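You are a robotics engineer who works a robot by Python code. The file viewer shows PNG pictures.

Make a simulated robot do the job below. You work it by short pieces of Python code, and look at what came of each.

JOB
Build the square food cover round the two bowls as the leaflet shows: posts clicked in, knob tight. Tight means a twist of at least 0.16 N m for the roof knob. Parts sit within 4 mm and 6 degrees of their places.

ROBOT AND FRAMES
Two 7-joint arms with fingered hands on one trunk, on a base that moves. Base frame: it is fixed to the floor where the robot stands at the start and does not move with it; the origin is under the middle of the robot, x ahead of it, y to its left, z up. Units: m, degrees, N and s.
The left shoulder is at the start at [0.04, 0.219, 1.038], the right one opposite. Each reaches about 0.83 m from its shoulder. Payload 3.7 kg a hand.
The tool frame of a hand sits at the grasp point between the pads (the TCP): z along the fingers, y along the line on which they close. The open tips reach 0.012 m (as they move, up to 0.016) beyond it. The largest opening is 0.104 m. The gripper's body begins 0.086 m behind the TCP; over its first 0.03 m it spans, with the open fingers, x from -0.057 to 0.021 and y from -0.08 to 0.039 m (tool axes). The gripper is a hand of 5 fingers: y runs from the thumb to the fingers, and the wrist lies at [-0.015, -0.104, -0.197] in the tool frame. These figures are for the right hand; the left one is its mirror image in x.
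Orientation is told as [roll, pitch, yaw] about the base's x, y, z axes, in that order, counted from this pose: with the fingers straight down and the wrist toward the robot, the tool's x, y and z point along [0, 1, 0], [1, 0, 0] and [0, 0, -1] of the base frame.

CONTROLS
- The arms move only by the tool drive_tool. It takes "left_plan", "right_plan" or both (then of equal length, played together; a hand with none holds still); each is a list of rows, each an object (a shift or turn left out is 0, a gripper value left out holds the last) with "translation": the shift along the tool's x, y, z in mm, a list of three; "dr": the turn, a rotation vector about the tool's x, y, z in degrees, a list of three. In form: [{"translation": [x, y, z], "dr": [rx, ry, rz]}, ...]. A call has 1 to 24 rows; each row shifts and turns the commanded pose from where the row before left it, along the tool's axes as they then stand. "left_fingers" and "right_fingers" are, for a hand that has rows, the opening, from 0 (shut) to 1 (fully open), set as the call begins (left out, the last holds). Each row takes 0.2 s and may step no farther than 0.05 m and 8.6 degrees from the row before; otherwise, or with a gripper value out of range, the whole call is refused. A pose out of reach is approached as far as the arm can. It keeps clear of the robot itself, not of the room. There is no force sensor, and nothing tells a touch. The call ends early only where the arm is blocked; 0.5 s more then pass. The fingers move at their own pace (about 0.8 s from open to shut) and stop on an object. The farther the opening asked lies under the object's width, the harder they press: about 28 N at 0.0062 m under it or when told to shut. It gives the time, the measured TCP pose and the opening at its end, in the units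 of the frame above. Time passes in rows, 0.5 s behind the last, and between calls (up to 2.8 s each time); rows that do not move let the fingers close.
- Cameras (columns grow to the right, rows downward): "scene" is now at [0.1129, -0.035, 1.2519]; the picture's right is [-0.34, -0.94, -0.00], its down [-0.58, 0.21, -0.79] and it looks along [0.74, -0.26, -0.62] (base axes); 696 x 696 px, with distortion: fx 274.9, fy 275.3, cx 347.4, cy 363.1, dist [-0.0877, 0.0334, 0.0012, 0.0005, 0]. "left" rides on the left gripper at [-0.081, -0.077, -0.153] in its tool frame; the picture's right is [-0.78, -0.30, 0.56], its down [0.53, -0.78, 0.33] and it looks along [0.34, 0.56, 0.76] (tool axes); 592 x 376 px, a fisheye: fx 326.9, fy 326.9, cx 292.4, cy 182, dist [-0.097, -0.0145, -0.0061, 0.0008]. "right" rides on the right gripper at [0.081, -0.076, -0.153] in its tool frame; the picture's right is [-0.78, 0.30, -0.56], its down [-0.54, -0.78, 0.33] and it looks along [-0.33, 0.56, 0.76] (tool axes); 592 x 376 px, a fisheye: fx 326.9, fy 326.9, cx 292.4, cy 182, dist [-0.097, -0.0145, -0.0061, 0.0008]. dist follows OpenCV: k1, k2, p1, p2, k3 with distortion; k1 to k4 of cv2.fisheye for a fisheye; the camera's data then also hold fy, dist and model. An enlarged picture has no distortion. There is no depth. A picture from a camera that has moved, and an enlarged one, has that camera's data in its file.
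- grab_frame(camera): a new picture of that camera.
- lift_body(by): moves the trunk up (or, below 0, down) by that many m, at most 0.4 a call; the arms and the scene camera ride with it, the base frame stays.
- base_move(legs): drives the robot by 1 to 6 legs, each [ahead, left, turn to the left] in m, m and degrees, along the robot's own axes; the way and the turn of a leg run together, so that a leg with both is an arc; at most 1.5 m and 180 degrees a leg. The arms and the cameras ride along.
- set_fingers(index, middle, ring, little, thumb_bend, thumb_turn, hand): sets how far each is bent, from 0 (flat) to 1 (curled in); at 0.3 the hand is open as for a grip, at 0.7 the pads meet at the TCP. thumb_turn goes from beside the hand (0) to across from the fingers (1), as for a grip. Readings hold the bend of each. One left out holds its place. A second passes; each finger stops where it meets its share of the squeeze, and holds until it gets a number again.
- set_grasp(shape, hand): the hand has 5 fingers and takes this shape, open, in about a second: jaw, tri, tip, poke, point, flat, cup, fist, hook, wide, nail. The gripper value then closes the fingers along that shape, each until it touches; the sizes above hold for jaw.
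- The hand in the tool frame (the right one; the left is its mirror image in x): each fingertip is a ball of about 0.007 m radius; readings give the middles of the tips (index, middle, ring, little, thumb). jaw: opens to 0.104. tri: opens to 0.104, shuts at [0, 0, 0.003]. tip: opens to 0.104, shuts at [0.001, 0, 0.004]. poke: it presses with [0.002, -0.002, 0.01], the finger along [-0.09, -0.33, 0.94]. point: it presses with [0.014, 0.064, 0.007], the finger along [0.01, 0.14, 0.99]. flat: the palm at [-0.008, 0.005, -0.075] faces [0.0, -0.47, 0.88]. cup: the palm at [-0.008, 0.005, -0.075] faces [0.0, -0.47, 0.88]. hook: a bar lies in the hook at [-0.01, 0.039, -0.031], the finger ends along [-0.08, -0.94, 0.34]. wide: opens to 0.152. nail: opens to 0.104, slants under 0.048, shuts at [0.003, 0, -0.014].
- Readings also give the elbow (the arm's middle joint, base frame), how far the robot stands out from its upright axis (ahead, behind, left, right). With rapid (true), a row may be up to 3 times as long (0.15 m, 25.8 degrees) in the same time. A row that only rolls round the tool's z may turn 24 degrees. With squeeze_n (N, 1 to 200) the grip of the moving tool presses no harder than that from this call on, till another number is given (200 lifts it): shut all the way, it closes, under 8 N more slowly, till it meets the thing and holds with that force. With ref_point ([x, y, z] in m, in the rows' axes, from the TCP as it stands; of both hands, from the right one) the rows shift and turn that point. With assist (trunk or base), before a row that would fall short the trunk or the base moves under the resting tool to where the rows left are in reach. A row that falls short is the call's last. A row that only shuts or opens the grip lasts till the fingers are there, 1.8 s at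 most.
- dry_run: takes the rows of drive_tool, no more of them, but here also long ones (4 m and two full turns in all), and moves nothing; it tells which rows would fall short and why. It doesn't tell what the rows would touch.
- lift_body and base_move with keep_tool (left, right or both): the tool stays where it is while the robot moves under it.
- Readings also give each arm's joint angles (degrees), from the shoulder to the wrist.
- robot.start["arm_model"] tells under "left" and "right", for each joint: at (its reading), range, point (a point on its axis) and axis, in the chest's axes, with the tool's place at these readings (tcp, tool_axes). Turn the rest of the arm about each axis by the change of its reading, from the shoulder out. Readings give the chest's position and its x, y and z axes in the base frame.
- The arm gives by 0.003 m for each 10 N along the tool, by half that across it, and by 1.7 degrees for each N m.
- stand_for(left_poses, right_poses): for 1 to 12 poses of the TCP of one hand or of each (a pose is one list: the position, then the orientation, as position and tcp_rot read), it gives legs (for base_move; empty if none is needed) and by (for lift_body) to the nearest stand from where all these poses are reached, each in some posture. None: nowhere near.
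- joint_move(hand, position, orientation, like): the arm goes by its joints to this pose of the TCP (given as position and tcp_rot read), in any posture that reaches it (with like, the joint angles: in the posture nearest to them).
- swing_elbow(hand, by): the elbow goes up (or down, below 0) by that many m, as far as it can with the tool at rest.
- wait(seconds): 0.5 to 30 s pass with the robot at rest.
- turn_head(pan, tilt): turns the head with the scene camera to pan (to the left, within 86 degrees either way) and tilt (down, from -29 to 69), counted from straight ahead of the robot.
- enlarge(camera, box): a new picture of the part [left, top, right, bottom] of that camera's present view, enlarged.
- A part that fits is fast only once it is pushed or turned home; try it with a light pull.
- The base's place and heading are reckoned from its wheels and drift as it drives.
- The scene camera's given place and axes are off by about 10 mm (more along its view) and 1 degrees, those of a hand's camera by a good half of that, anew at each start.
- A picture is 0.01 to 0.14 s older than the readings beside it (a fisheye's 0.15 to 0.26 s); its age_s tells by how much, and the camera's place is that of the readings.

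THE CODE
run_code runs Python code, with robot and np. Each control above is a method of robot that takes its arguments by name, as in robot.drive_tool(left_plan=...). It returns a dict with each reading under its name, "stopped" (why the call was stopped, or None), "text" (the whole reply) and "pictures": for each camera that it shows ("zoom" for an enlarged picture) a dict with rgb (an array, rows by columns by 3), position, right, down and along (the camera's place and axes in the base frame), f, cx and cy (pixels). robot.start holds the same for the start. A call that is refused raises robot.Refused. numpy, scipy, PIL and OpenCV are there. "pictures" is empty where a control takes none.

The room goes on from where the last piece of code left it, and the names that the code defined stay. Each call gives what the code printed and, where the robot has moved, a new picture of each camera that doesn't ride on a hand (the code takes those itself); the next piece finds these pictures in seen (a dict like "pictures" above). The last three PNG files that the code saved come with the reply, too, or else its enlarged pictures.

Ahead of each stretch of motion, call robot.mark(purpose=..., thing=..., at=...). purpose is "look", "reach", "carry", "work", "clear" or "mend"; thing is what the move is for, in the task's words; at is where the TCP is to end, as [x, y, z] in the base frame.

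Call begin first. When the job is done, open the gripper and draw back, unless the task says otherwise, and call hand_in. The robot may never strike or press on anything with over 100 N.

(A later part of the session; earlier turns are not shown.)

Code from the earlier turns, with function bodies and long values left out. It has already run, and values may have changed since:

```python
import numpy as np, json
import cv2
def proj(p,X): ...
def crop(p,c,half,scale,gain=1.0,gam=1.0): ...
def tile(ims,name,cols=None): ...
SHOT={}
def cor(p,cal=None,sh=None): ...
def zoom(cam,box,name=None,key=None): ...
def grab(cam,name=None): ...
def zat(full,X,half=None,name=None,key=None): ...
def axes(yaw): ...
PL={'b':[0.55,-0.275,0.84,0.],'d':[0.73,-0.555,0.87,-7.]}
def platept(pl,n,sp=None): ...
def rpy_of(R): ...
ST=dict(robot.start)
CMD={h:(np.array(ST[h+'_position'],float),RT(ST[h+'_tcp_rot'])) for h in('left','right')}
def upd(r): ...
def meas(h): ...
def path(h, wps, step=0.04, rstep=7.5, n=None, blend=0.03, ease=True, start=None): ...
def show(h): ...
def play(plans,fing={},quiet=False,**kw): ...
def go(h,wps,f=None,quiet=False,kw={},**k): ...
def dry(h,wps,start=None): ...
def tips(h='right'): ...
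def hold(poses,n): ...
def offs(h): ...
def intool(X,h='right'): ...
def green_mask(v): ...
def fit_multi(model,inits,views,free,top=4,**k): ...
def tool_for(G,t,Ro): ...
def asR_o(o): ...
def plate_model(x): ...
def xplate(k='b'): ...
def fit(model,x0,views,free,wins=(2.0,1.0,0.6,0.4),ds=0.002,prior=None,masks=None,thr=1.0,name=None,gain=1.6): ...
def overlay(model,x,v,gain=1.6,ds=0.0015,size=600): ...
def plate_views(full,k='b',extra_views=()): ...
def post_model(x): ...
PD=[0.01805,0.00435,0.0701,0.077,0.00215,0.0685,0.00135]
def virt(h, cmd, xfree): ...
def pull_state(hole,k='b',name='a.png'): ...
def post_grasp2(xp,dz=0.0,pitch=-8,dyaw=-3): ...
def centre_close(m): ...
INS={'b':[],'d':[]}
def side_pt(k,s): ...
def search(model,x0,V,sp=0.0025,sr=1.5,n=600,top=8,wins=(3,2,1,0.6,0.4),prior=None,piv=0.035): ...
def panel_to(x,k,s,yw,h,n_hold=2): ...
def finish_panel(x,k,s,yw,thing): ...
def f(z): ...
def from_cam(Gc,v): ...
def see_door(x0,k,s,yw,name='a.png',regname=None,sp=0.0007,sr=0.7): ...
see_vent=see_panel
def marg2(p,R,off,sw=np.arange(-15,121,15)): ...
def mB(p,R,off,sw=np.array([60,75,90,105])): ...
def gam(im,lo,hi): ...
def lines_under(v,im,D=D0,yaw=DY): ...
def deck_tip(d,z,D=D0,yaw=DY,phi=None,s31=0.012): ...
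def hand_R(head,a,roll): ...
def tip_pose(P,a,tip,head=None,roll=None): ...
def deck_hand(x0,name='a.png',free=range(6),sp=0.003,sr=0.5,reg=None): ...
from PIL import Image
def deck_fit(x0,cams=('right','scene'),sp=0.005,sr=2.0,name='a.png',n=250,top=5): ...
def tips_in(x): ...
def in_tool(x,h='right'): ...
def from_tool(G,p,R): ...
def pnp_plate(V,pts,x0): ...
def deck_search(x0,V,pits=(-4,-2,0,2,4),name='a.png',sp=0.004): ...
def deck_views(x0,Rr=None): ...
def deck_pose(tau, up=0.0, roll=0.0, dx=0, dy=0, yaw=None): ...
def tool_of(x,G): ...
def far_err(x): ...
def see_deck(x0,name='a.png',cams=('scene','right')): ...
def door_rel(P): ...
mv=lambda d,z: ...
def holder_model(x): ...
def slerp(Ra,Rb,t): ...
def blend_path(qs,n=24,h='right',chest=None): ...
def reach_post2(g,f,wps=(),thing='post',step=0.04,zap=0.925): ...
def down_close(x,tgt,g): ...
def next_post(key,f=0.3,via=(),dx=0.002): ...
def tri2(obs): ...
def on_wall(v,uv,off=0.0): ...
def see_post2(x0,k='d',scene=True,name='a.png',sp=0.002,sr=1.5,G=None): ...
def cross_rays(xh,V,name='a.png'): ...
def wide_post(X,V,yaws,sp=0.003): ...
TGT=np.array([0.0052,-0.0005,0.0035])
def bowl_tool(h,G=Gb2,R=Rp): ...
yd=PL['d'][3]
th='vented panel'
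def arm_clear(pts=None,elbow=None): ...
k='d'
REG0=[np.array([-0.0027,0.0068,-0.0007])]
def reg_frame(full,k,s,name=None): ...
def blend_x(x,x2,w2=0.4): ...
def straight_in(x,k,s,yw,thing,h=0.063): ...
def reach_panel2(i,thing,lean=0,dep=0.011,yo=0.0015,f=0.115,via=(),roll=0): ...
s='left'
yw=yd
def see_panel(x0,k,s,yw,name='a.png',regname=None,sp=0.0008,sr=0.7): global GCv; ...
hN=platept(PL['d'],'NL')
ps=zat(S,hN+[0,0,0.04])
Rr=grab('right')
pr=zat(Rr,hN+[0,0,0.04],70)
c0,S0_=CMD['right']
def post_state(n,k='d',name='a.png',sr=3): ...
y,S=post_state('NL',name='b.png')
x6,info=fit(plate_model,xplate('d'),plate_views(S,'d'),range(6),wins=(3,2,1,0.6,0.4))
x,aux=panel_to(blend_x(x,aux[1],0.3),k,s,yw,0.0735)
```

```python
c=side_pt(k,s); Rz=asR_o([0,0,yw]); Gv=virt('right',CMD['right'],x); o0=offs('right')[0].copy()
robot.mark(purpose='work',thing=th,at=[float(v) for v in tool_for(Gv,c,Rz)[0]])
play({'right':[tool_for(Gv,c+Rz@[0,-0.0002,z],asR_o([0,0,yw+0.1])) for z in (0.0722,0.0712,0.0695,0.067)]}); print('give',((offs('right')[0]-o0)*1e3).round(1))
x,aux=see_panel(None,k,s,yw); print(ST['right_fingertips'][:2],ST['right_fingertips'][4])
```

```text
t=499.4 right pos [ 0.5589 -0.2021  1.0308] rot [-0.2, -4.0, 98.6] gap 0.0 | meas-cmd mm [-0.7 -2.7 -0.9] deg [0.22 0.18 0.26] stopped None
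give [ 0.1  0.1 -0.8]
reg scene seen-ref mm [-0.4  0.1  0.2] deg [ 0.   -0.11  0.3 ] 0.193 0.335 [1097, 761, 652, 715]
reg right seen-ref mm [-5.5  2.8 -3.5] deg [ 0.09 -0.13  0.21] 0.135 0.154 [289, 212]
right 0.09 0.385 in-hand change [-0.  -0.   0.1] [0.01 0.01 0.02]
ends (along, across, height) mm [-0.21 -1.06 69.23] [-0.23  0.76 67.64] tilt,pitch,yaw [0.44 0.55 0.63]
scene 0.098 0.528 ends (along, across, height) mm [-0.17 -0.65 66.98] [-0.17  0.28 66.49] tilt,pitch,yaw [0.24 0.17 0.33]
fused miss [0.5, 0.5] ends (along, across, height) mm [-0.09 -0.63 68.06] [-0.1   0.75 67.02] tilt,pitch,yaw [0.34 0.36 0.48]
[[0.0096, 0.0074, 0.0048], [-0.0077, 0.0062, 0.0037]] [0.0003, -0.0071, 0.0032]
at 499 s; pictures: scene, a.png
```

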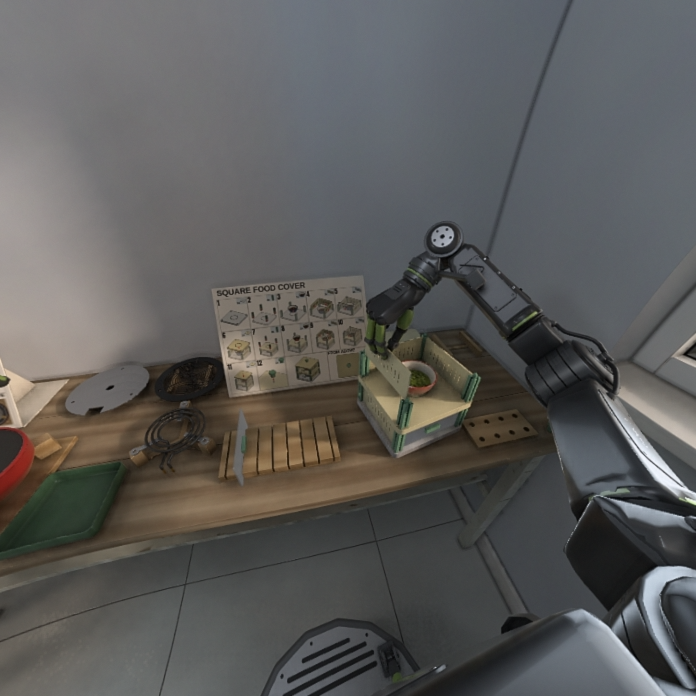

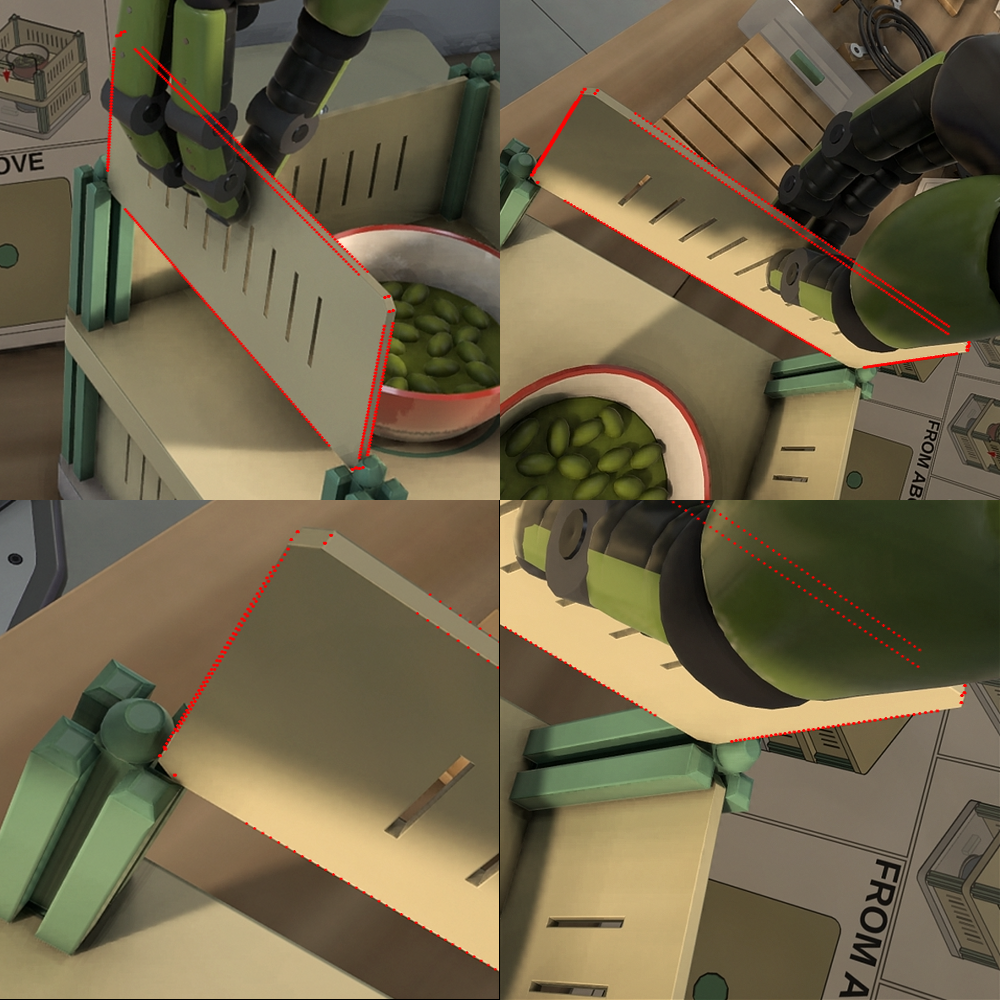

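```python
xm=blend_x(x,aux[1],0.5); Gv=virt('right',CMD['right'],xm); o0=offs('right')[0].copy()
play({'right':[tool_for(Gv,c+Rz@[0,0,z],asR_o([0,0,yw+0.15])) for z in (0.0645,0.0615,0.059)]}); print('give',((offs('right')[0]-o0)*1e3).round(1))
y,S=post_state('NL',name='b.png'); y,S=post_state('FL',name=None)
x,aux=see_panel(None,k,s,yw)
```

```text
t=500.4 right pos [ 0.5603 -0.2025  1.0231] rot [-0.4, -3.8, 98.2] gap 0.0 | meas-cmd mm [ 0.9 -3.4 -0.4] deg [0.31 0.25 0.1 ] stopped None
give [ 1.6 -0.7  0.5]
NL [-0.19 -0.35 -0.18] [-0.12 -0.06  7.54] 0.198 0.708
FL [ 0.1   0.27 -0.38] [-0.09 -0.05  7.51] 0.155 0.578
reg scene seen-ref mm [-0.4  0.2  0.3] deg [ 0.02 -0.01  0.23] 0.188 0.334 [1092, 771, 664, 709]
reg right seen-ref mm [-5.   5.2 -1.1] deg [0.22 0.12 0.06] 0.125 0.15 [313, 187]
right 0.126 0.381 in-hand change [-0.2 -0.1  0.3] [0.08 0.18 0.05]
ends (along, across, height) mm [-0.12 -0.68 58.62] [-0.12  0.17 58.1 ] tilt,pitch,yaw [0.2  0.18 0.3 ]
scene 0.081 0.46 ends (along, across, height) mm [ 0.67 -0.24 57.75] [ 0.67 -0.4  58.41] tilt,pitch,yaw [ 0.02 -0.23 -0.05]
fused miss [0.2, 0.2] ends (along, across, height) mm [ 0.11 -0.36 58.27] [ 0.11 -0.01 58.34] tilt,pitch,yaw [ 0.11 -0.02  0.12]
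at 500 s; pictures: scene, b.png, a.png
```

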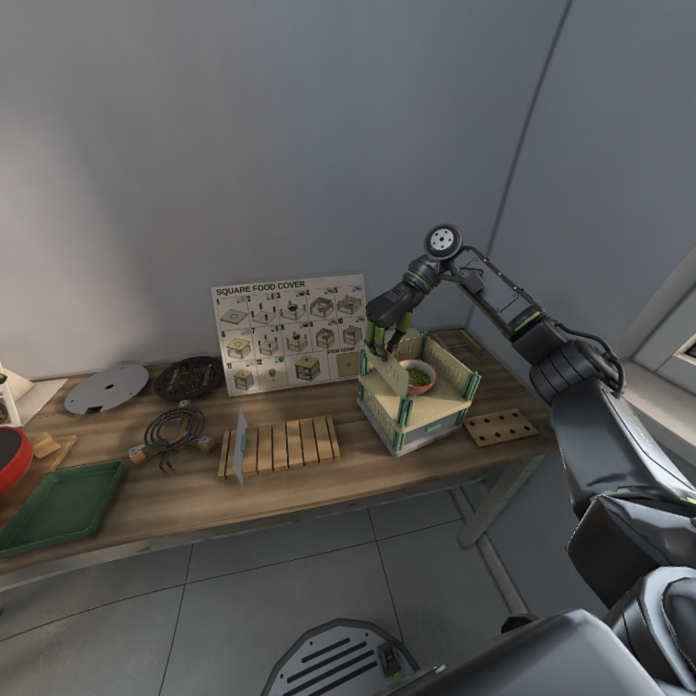

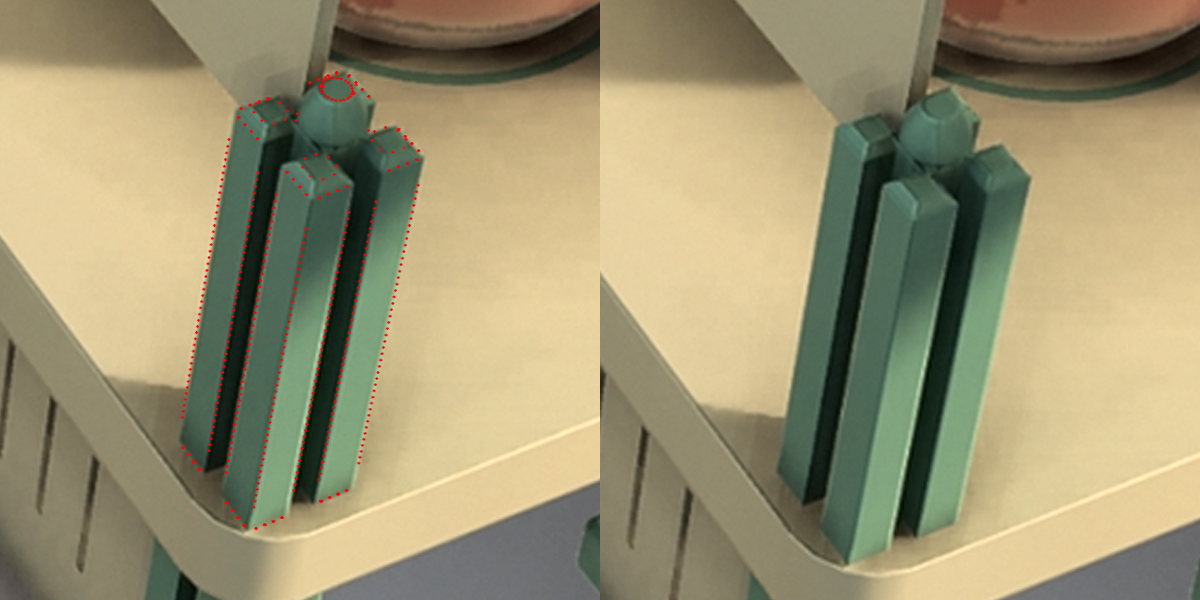

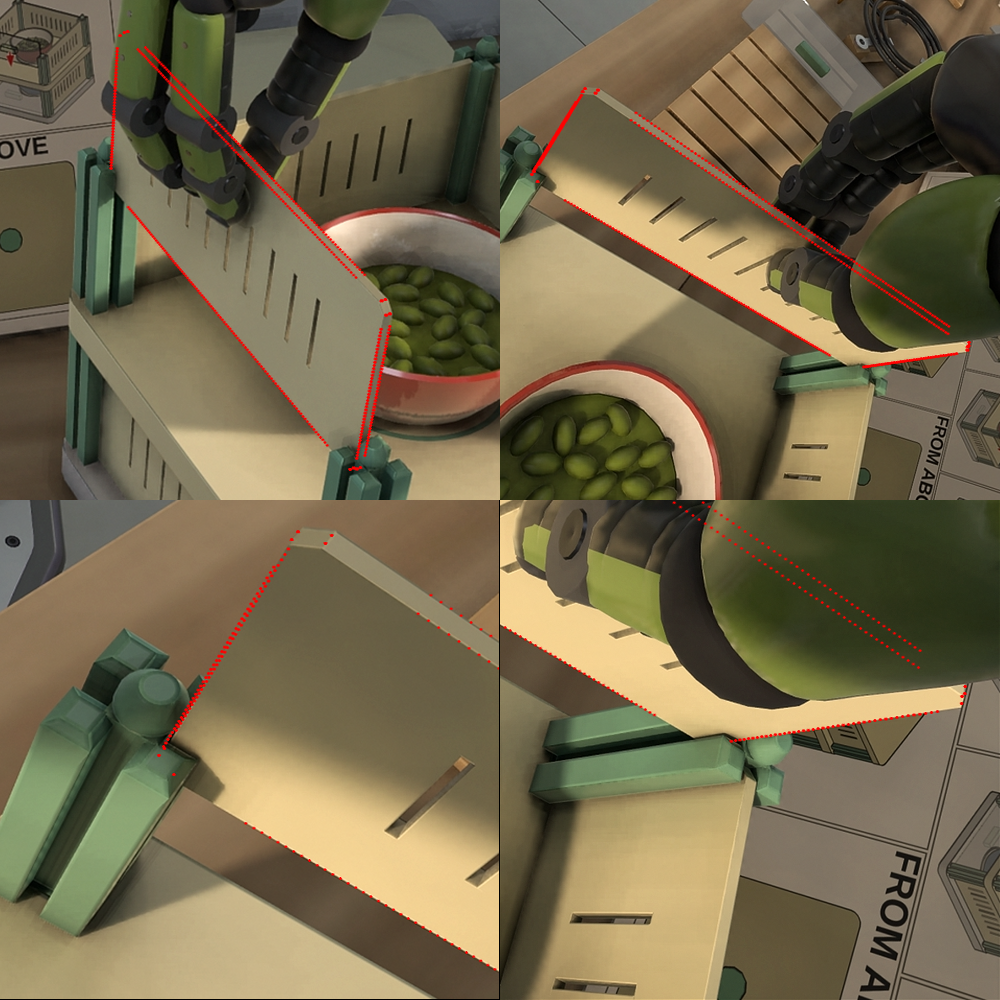

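```python
y=finish_panel(x,k,s,yw,th); print(INS); see_panel=see_vent
y,S=post_state('NL',name='b.png')
```

```text
t=502.3 right pos [ 0.5607 -0.2013  0.9644] rot [-0.4, -3.8, 98.2] gap 0.0 | meas-cmd mm [ 1.4 -2.5 -0.3] deg [0.39 0.24 0.18] stopped None
give [0.5 0.9 0.1]
reg scene seen-ref mm [-0.4  0.3  0.3] deg [-0.03 -0.09  0.18] 0.161 0.317 [1019, 691, 645, 714]
0.096 0.284 ends (along, across, height) mm [0.09 0.49 0.47] [ 0.09 -0.4   0.97] tilt,pitch,yaw [-0.19 -0.17 -0.31]
t=503.6 right pos [ 0.5606 -0.2014  0.9648] rot [-0.4, -3.8, 98.2] gap 0.012 | meas-cmd mm [ 1.3 -2.6  0.1] deg [0.39 0.24 0.18] stopped None
[0.0093, 0.0132, 0.0037] [-0.0084, 0.0131, 0.0047] [0.0002, -0.0139, 0.0024]
reg scene seen-ref mm [-0.2  0.3  0.4] deg [-0.06 -0.07  0.2 ] 0.152 0.318 [959, 637, 624, 723]
0.123 0.286 ends (along, across, height) mm [ 0.14  0.27 -0.17] [ 0.14 -0.12 -0.19] tilt,pitch,yaw [-0.15  0.01 -0.13]
{'b': ['left', 'right', 'back', 'front'], 'd': ['right', 'back', 'left']}
NL [-0.14 -0.24 -0.33] [-0.13  0.01  6.45] 0.151 0.729
at 504 s; pictures: scene, a.png, b.png
```

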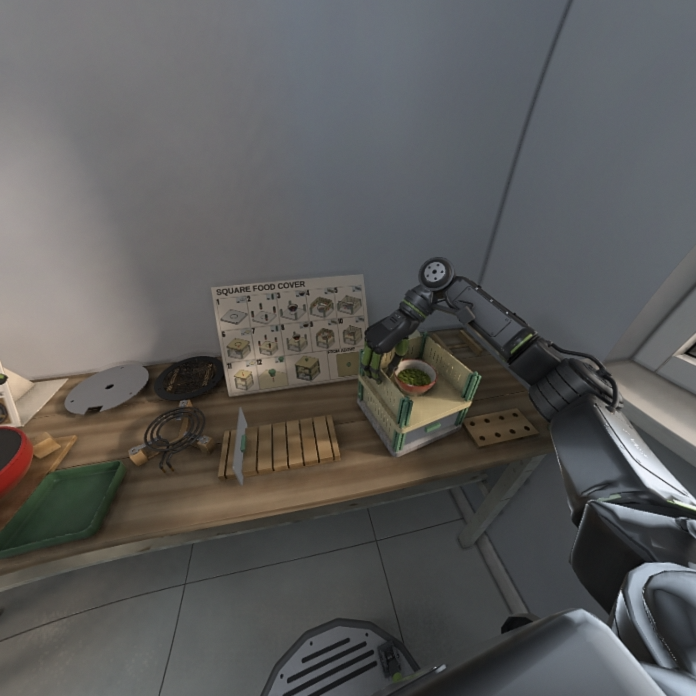

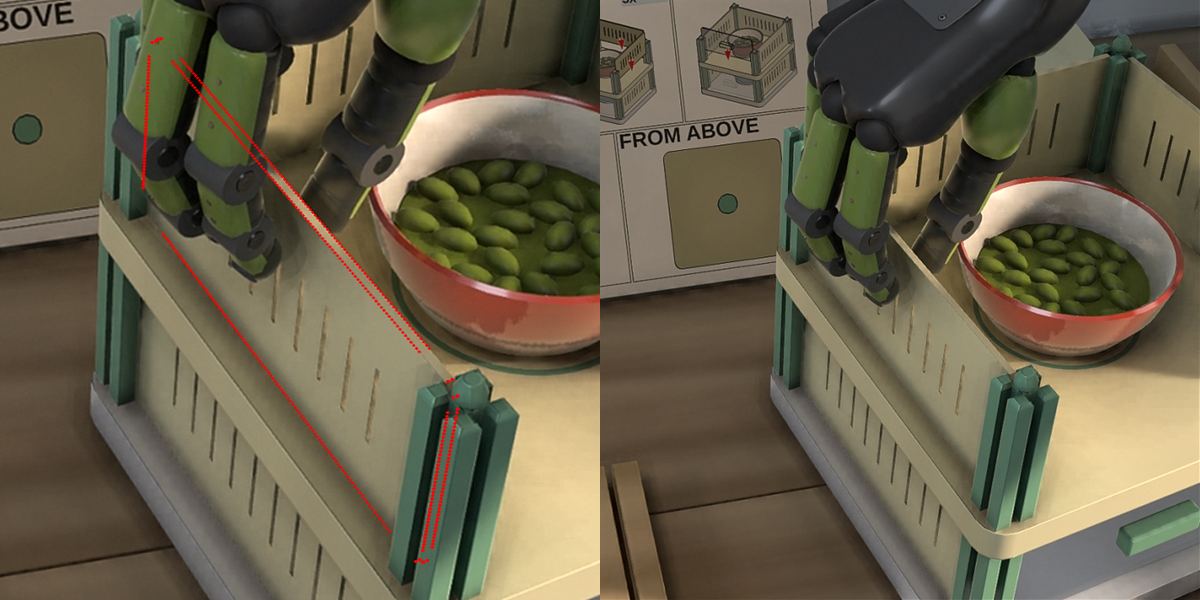

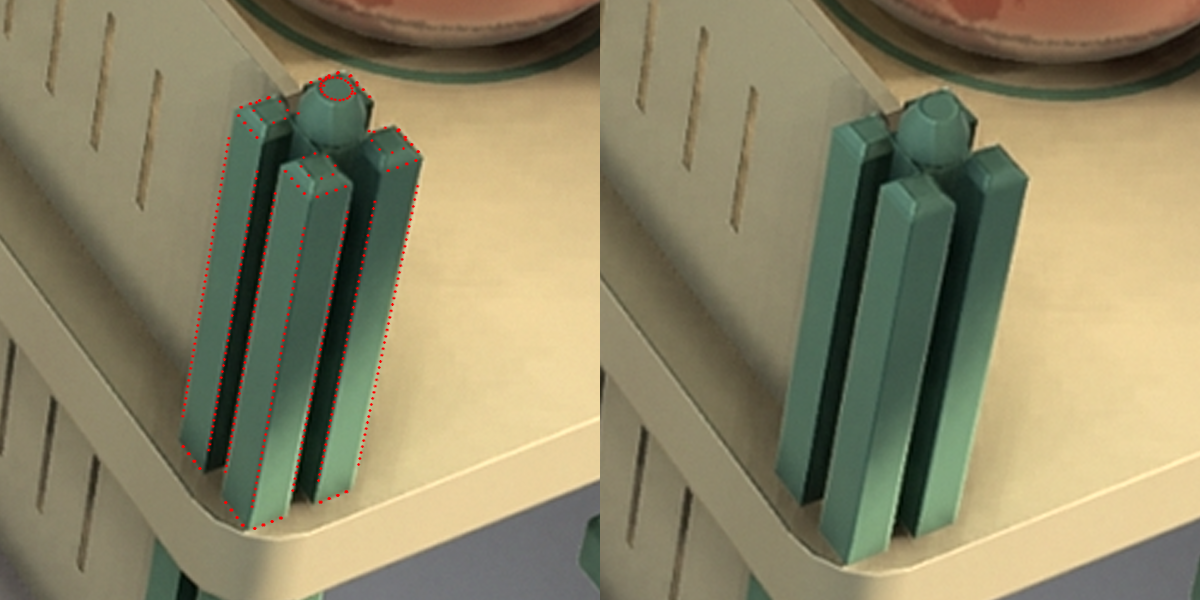

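```python
hole=platept(PL['d'],'NL'); g=np.r_[hole,0,0,96.4]; w=post_grasp2(g,dyaw=-5); print(w[0],rpy_of(w[1]),mB(w[0],w[1],[0,0,0]))
wa=(w[0]+[-0.004,0.005,0.040],w[1]); c0,S0_=CMD['right']
r=dry('right',[(c0+[0,0,0.045],S0_),wa,(wa[0]-[0,0,0.05],w[1])])
if 'every row is in reach' in r['text']:
    robot.mark(purpose='mend',thing='post',at=[float(v) for v in w[0]])
    go('right',[(c0+[0,0,0.045],S0_),(wa[0]+[0,0,0.008],w[1])],step=0.025,blend=0.02)
    r=upd(robot.set_grasp(shape='tip',hand='right'))
    play({'right':hold(path('right',[(wa[0]+[0,0,-0.004],w[1])],step=0.004),2)},{'right':0.32},squeeze_n=15); print(ST['right_fingertips'])
    def post_in_tool2(X,yaw,off,name='a.png'):
        Rr=grab('right'); SHOT.pop(Rr['shot'],None); pr=zat(Rr,X+off+[0,0,0.055],70)
        inits=[np.array(list(X+off+[dx,dy,dz])+[0,0,yaw]+PD) for dx in np.arange(-.0045,.0046,.0015) for dy in np.arange(-.0045,.0046,.0015) for dz in (-.002,0,.002)]
        x,info=fit_multi(post_model,inits,[pr],[0,1,2,5],wins=(1.5,1,0.6,0.4),top=5,masks=[green_mask(pr)])
        print('post seen off',((x[:3]-X)*1e3).round(1),round(x[5],1),info['score'],'axis in tool',(intool(x[:3]+[0,0,0.055])*1e3).round(1))
        S=grab('scene'); ps=zat(S,X+[0,0,0.07]); tile([overlay(post_model,x,pr,1.2),crop(ps,proj(cor(ps),X+[0,0,0.07]),120,2.5,1.3)],name); return x
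    x=post_in_tool2(hole,6.4,np.array([-0.004,0.004,-0.001]))
```

```text
[ 0.4792 -0.2131  0.9635] [ 0.  -8.  91.4] d=0.438 60:23(j6) 75:34(j6) 90:31(j5) 105:18(j5)
every row is in reach
right fingertips at the last pose, as now bent (base frame): [[0.466, -0.198, 0.95], [0.484, -0.197, 0.95], [0.501, -0.225, 1.007], [0.512, -0.227, 1.014], [0.476, -0.224, 0.948]]
t=505.5 right pos [ 0.4755 -0.2099  1.0105] rot [0.0, -7.7, 91.6] gap 0.0119 | meas-cmd mm [ 0.3 -1.8 -1. ] deg [-0.3  -0.01  0.2 ] stopped None
t=508.2 right pos [ 0.4766 -0.2115  0.9985] rot [-0.1, -8.2, 91.6] gap 0.0328 | meas-cmd mm [ 1.4 -3.4 -1. ] deg [ 0.2  -0.09  0.19] stopped None
[[0.0009, 0.023, 0.0038], [-0.0086, -0.0042, -0.0483], [-0.0244, -0.0066, -0.056], [-0.0361, -0.0075, -0.0625], [0.0004, -0.0235, 0.0031]]
post seen off [-3.3  4.5 -0.7] 6.6 0.628 axis in tool [ 6.5 -1.7 39.7]
at 508 s; pictures: scene, a.png
```

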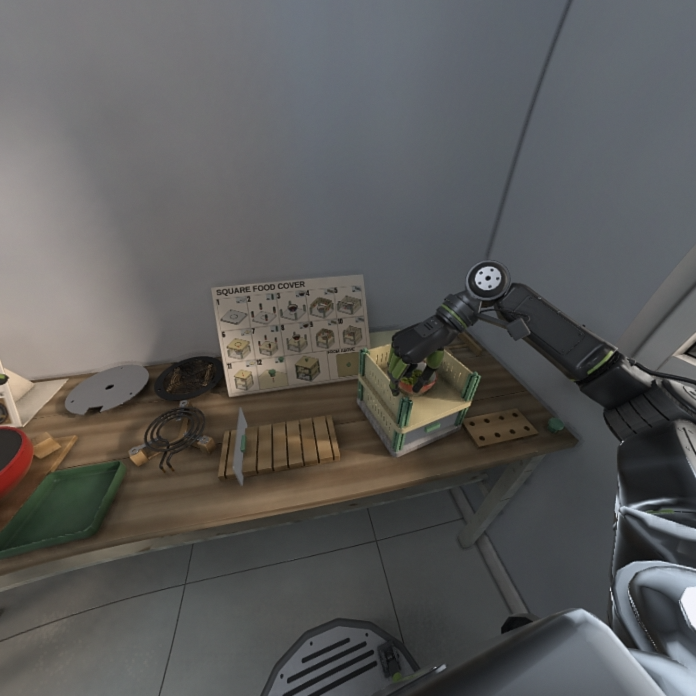

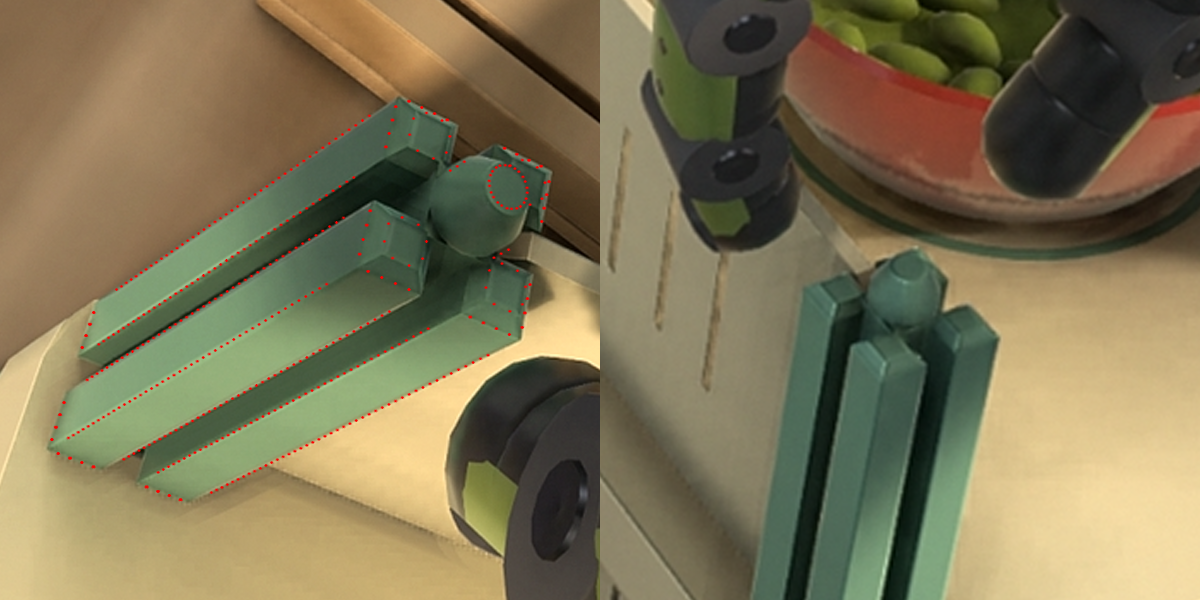

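```python
import inspect
S=grab('scene'); Rr=grab('right')
tile([S['rgb'],Rr['rgb']],'a.png')
print(tips()); print(offs('right'))
```

```text
[[ 0.4751 -0.1882  0.998 ]
 [ 0.4854 -0.2223  1.0457]
 [ 0.5013 -0.2253  1.053 ]
 [ 0.513  -0.2268  1.0594]
 [ 0.4768 -0.2343  0.9921]]
(array([ 0.0014, -0.0034, -0.001 ]), array([[ 1.    , -0.0032, -0.0016],
       [ 0.0032,  1.    , -0.0035],
       [ 0.0016,  0.0035,  1.    ]]))
at 508 s; pictures: a.png
```

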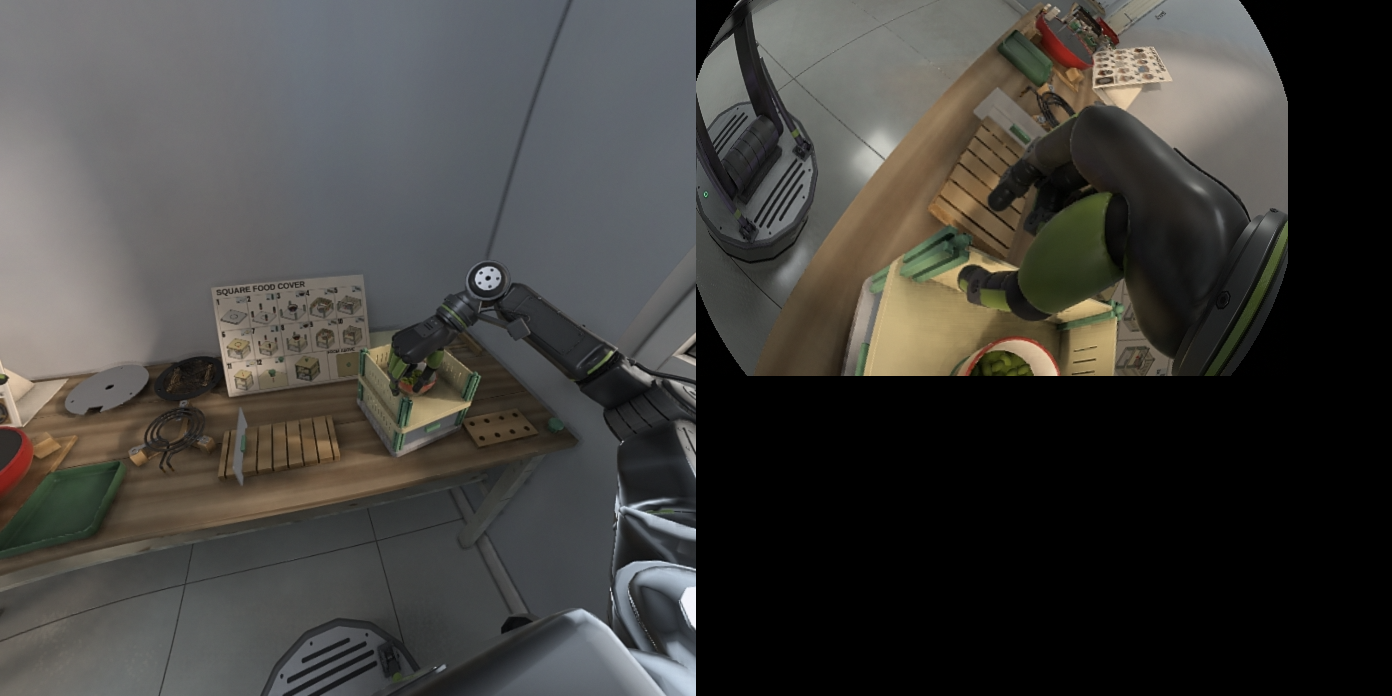

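```python
p,R=meas('right'); m=intool(x[:3]+[0,0,0.055]); print(m*1e3)
c0,S0_=CMD['right']; c1=c0+R@(m-TGT)
robot.mark(purpose='mend',thing='post',at=[float(v) for v in c1])
play({'right':hold(path('right',[(c1,S0_)],step=0.012),2)})
x=post_in_tool2(hole,6.4,np.array([-.0035,.0045,-.001]))
print(tips())
```

```text
[ 6.5307 -1.6654 39.7152]
t=509.7 right pos [ 0.474  -0.2064  0.9617] rot [-0.1, -8.2, 91.6] gap 0.0328 | meas-cmd mm [ 0.2 -2.3 -1.8] deg [ 0.2  -0.09  0.19] stopped None
post seen off [-3.7  3.4 -1.7] 7.0 0.636 axis in tool [ 4.5 -2.8  3.4]
[[ 0.4734 -0.1823  0.9602]
 [ 0.4833 -0.2173  1.0074]
 [ 0.4992 -0.2201  1.0153]
 [ 0.5102 -0.2217  1.0209]
 [ 0.475  -0.2304  0.9542]]
at 510 s; pictures: scene, a.png
```

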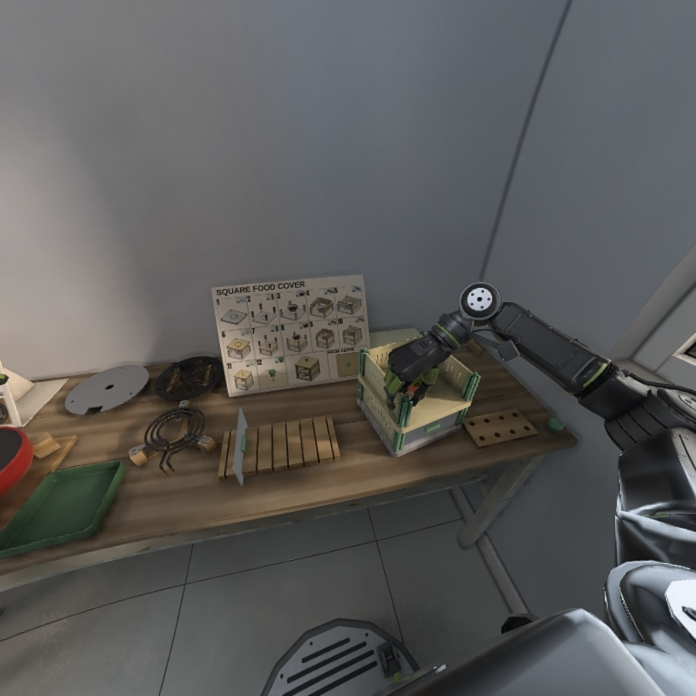

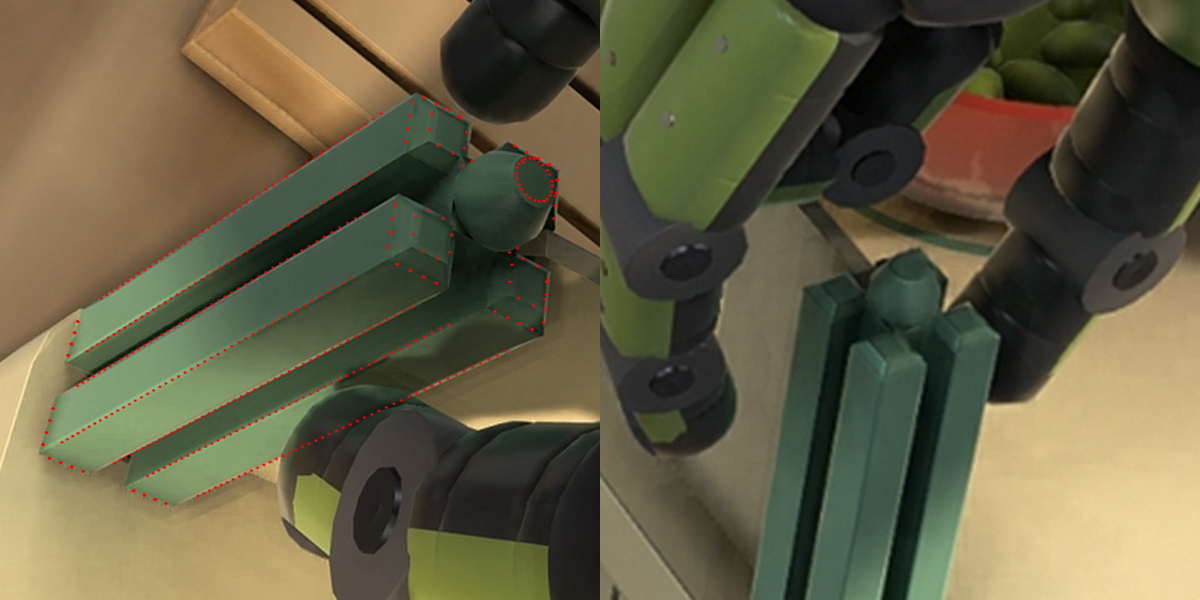

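```python
m=intool(x[:3]+[0,0,0.055]); ok=centre_close(m); print(ok); show('right')
post_state('NL')
```

```text
left over [0.2 0.2 1.3] after 1
t=511.5 right pos [ 0.4749 -0.2092  0.9626] rot [-0.1, -8.2, 91.6] gap 0.0159 | meas-cmd mm [ 0.2 -2.8 -0.6] deg [ 0.2  -0.09  0.19] stopped None
[0.0012, 0.016, 0.0041] [0.0002, -0.0127, 0.0032]
True
t=511.5 right pos [ 0.4749 -0.2092  0.9626] rot [-0.1, -8.2, 91.6] gap 0.0159 | meas-cmd mm [ 0.2 -2.8 -0.6] deg [ 0.2  -0.09  0.19] stopped None
NL [-0.04 -0.04  0.35] [-3.33 -0.47  6.22] 0.187 0.667
at 512 s; pictures: scene, a.png
```

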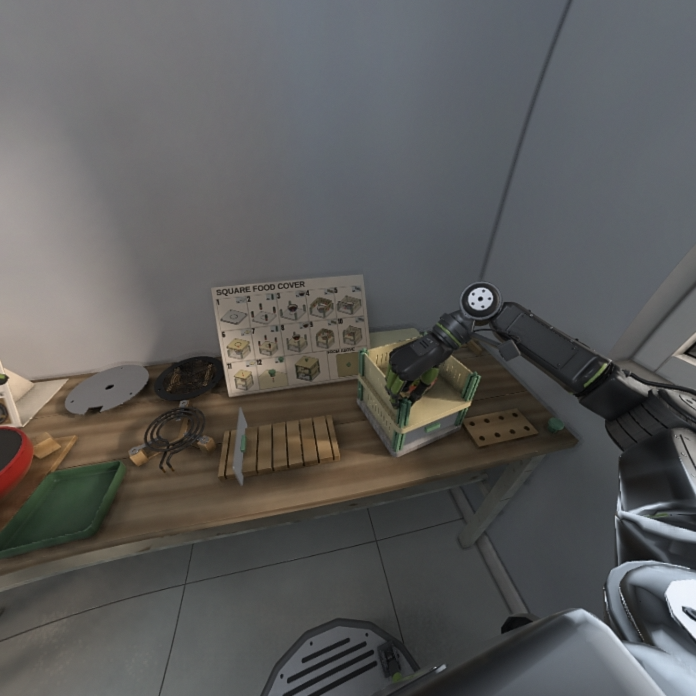

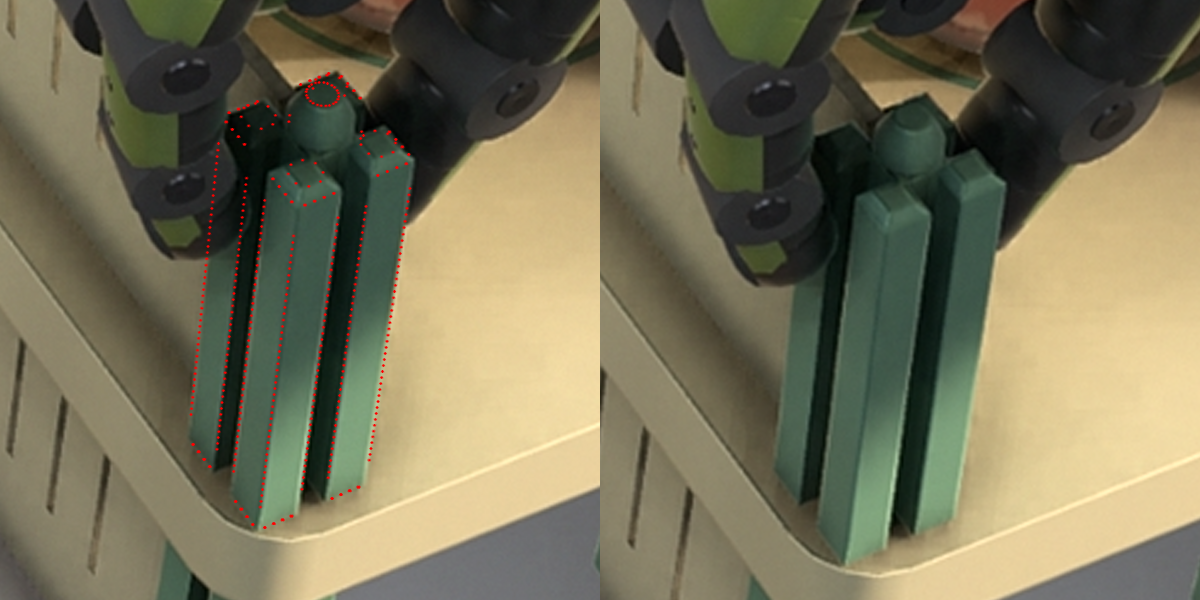

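```python
c0,S0_=CMD['right']; ex_,ey_=axes(6.1)
d=-ey_*0.0032+ex_*0.0004
play({'right':hold([(c0+d*0.5,S0_),(c0+d,S0_)],1)})
y,S=post_state('NL'); print(ST['right_fingertips'][0],ST['right_fingertips'][4])
```

```text
t=512.4 right pos [ 0.4758 -0.2116  0.9627] rot [0.0, -8.3, 91.6] gap 0.0142 | meas-cmd mm [ 0.4 -2.1 -0.5] deg [0.3  0.01 0.2 ] stopped None
NL [-0.16 -0.24  1.1 ] [-1.15  0.04  6.65] 0.197 0.638
[0.0013, 0.0147, 0.004] [0.0002, -0.0127, 0.0032]
at 512 s; pictures: scene, a.png
```

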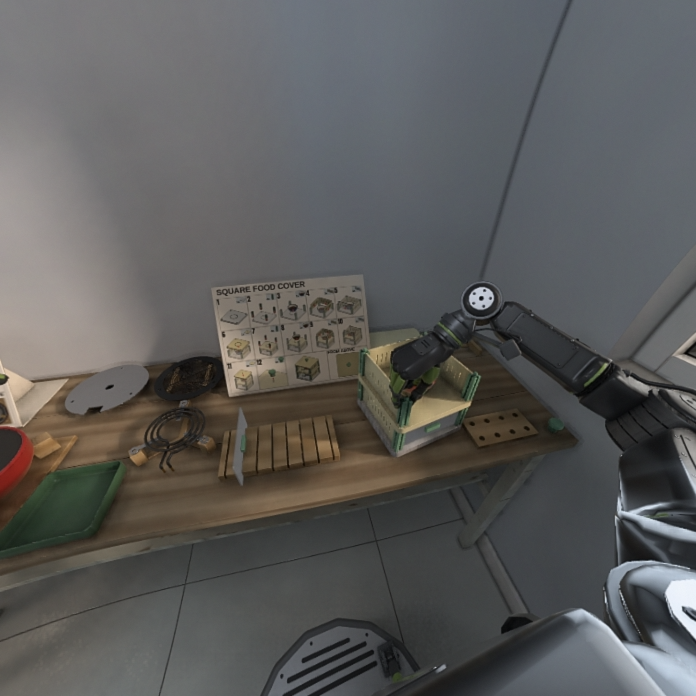

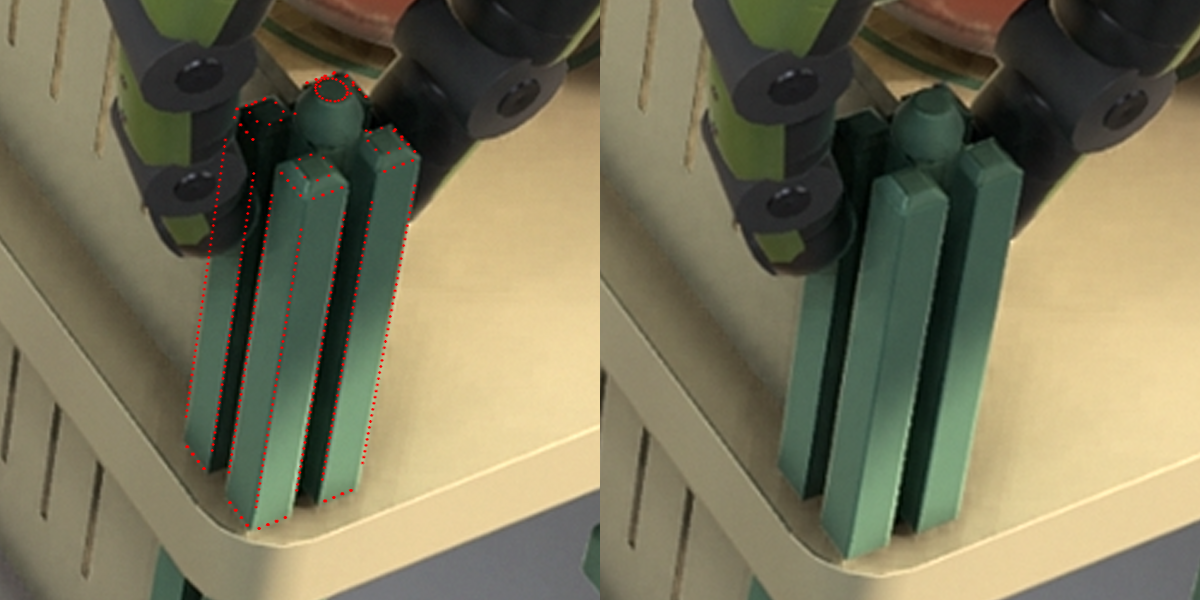

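```python
c0,S0_=CMD['right']; c1=c0-ey_*0.0007; o0=offs('right')[0].copy()
robot.mark(purpose='mend',thing='post',at=[float(v) for v in c1-[0,0,0.002]])
play({'right':hold([(c1-[0,0,0.001],S0_),(c1-[0,0,0.005],S0_),(c1-[0,0,0.0095],S0_)],1)})
print('give',((offs('right')[0]-o0)*1e3).round(1)); print(ST['right_fingertips'][0],ST['right_fingertips'][4])
y,S=post_state('NL')
```

```text
t=513.3 right pos [ 0.4753 -0.2124  0.9594] rot [-0.5, -8.5, 91.7] gap 0.0148 | meas-cmd mm [-0.2 -2.2  5.7] deg [ 0.51 -0.48  0.23] stopped None
give [-0.6 -0.1  6.2]
[0.0007, 0.0145, 0.0039] [0.0008, -0.0116, 0.0023]
NL [-0.16 -0.22 -0.2 ] [-0.23  0.02  5.74] 0.171 0.696
at 513 s; pictures: scene, a.png
```

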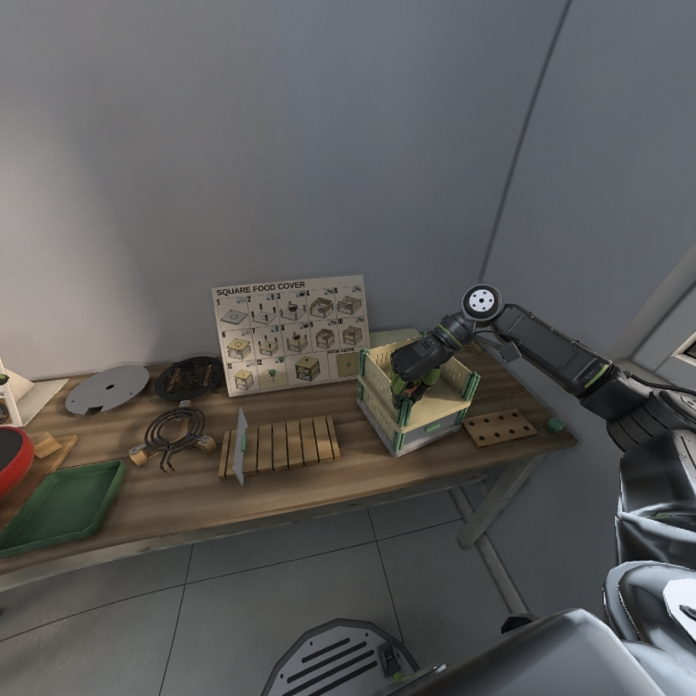

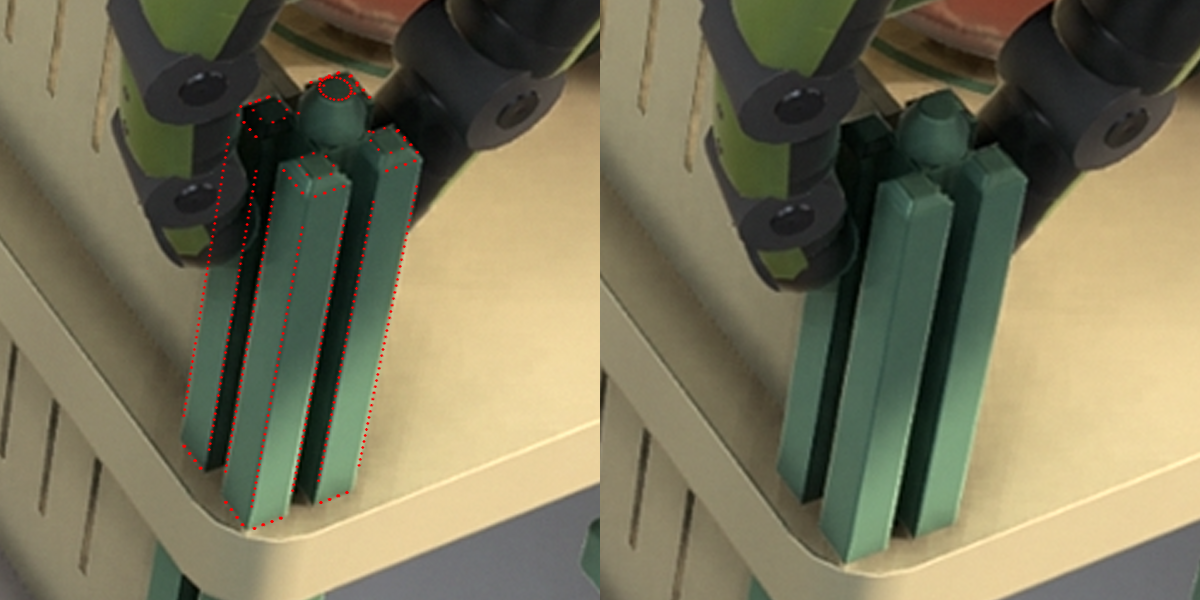

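```python
play({'right':hold([(c1-[0,0,0.003],S0_),(c1+[0,0,0.002],S0_)],1)})
print('give',((offs('right')[0]-o0)*1e3).round(1)); print(ST['right_fingertips'][0],ST['right_fingertips'][4])
pull_state(hole,'d')
```

```text
t=514.0 right pos [ 0.4755 -0.2123  0.9634] rot [0.0, -8.2, 91.6] gap 0.0144 | meas-cmd mm [ 0.  -2.1 -1.8] deg [0.2  0.01 0.2 ] stopped None
give [-0.4 -0.  -1.3]
[0.0007, 0.0145, 0.0039] [-0.0003, -0.0136, 0.0029]
plate [-0.4  0.7  0.9] [-0.04  0.3   0.08] 0.128 socket moved [-0.5  0.5  1.3]
post-socket [-0.04 -0.05  0.21] [-0.43 -0.2   5.83] 0.673
at 514 s; pictures: scene, a.png
```

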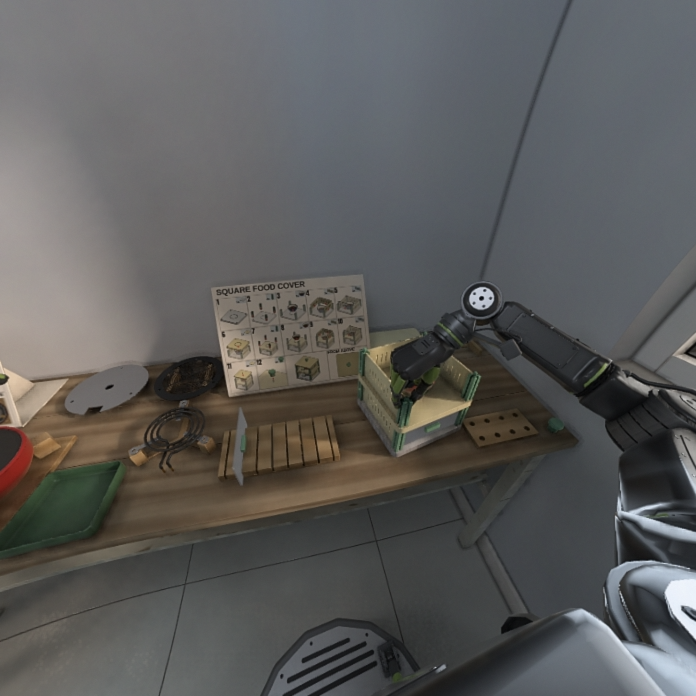

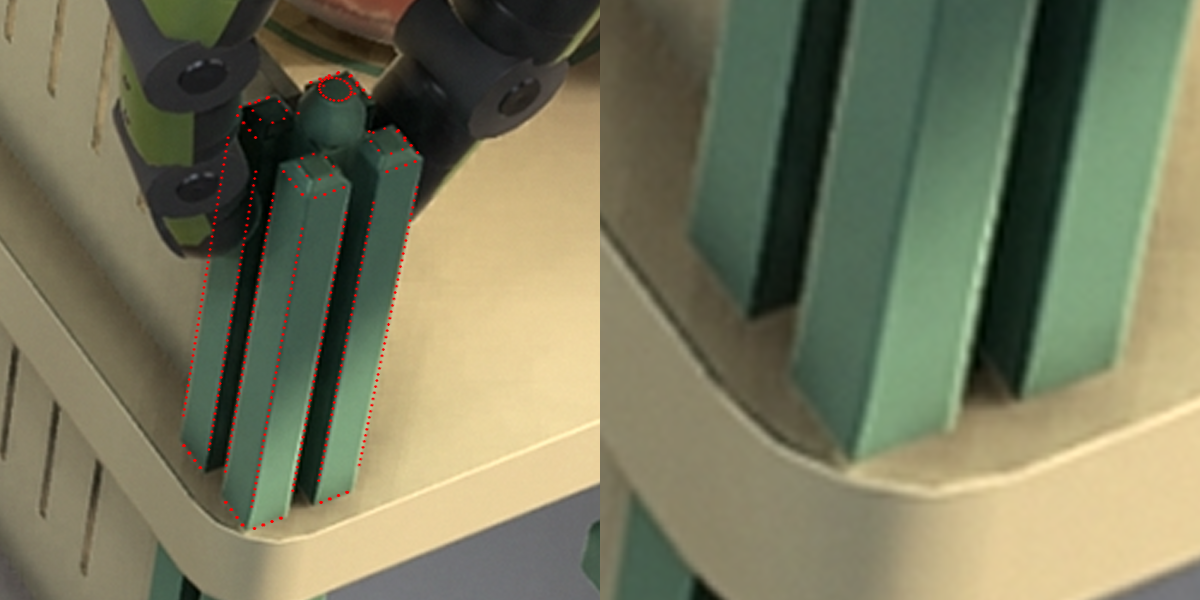

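```python
S=grab('scene'); u,v=proj(cor(S),hole); box=[int(u)-58,int(v)-58,int(u)+58,int(v)+58]
za=zoom('scene',box)
play({'right':hold([(c1-[0,0,0.0018],S0_)],1)})
print('give',((offs('right')[0]-o0)*1e3).round(1))
zb=zoom('scene',box); print(za['position'],zb['position'])
pull_state(hole,'d',name='b.png')
c=proj(cor(za),hole)
def shift_at(za,zb,c,h=14):
    a=cv2.cvtColor(za['rgb'],cv2.COLOR_RGB2GRAY).astype(np.float32); b=cv2.cvtColor(zb['rgb'],cv2.COLOR_RGB2GRAY).astype(np.float32)
    pts=np.array([c],np.float32).reshape(-1,1,2)
    q,st,er=cv2.calcOpticalFlowPyrLK(a.astype(np.uint8),b.astype(np.uint8),pts,None,winSize=(2*h+1,2*h+1),maxLevel=2); return (q-pts).ravel()
for nm,X in [('post top',hole+[0,0,0.072]),('post foot',hole+[-0.009,0.009,0.002]),('deck corner',hole+[-0.013,0.012,-0.006]),('lower post',hole+[-0.009,0.009,-0.07]),]:
    c=proj(cor(za),X); print(nm,c.round(),shift_at(za,zb,c).round(2), 'px per mm z',(proj(cor(za),X+[0,0,0.001])-c).round(2))
c=proj(cor(za),hole)
tile([crop(za,c,70,4,1.3),crop(zb,c,70,4,1.3)],'a.png')
```

```text
t=514.9 right pos [ 0.4751 -0.2113  0.9612] rot [-0.1, -8.2, 91.6] gap 0.0145 | meas-cmd mm [-0.4 -1.1 -0.2] deg [ 0.2  -0.09  0.19] stopped None
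give [-0.8  1.   0.3]
[0.1658 0.0079 1.3465] [0.165  0.008  1.3467]
plate [-0.7  1.1  1.2] [ 0.15 -0.15  0.21] 0.175 socket moved [-1.   0.7  1.2]
post-socket [-0.03 -0.04  0.38] [-0.53 -0.23  5.98] 0.669
post top [374. 199.] [-1.07  0.85] px per mm z [ 0.42 -2.2 ]
post foot [335. 367.] [-0.95  0.47] px per mm z [ 0.35 -1.87]
deck corner [330. 393.] [-1.1   0.39] px per mm z [ 0.34 -1.84]
lower post [312. 491.] [-0.81 -0.16] px per mm z [ 0.3 -1.6]
at 515 s; pictures: scene, b.png, a.png
```

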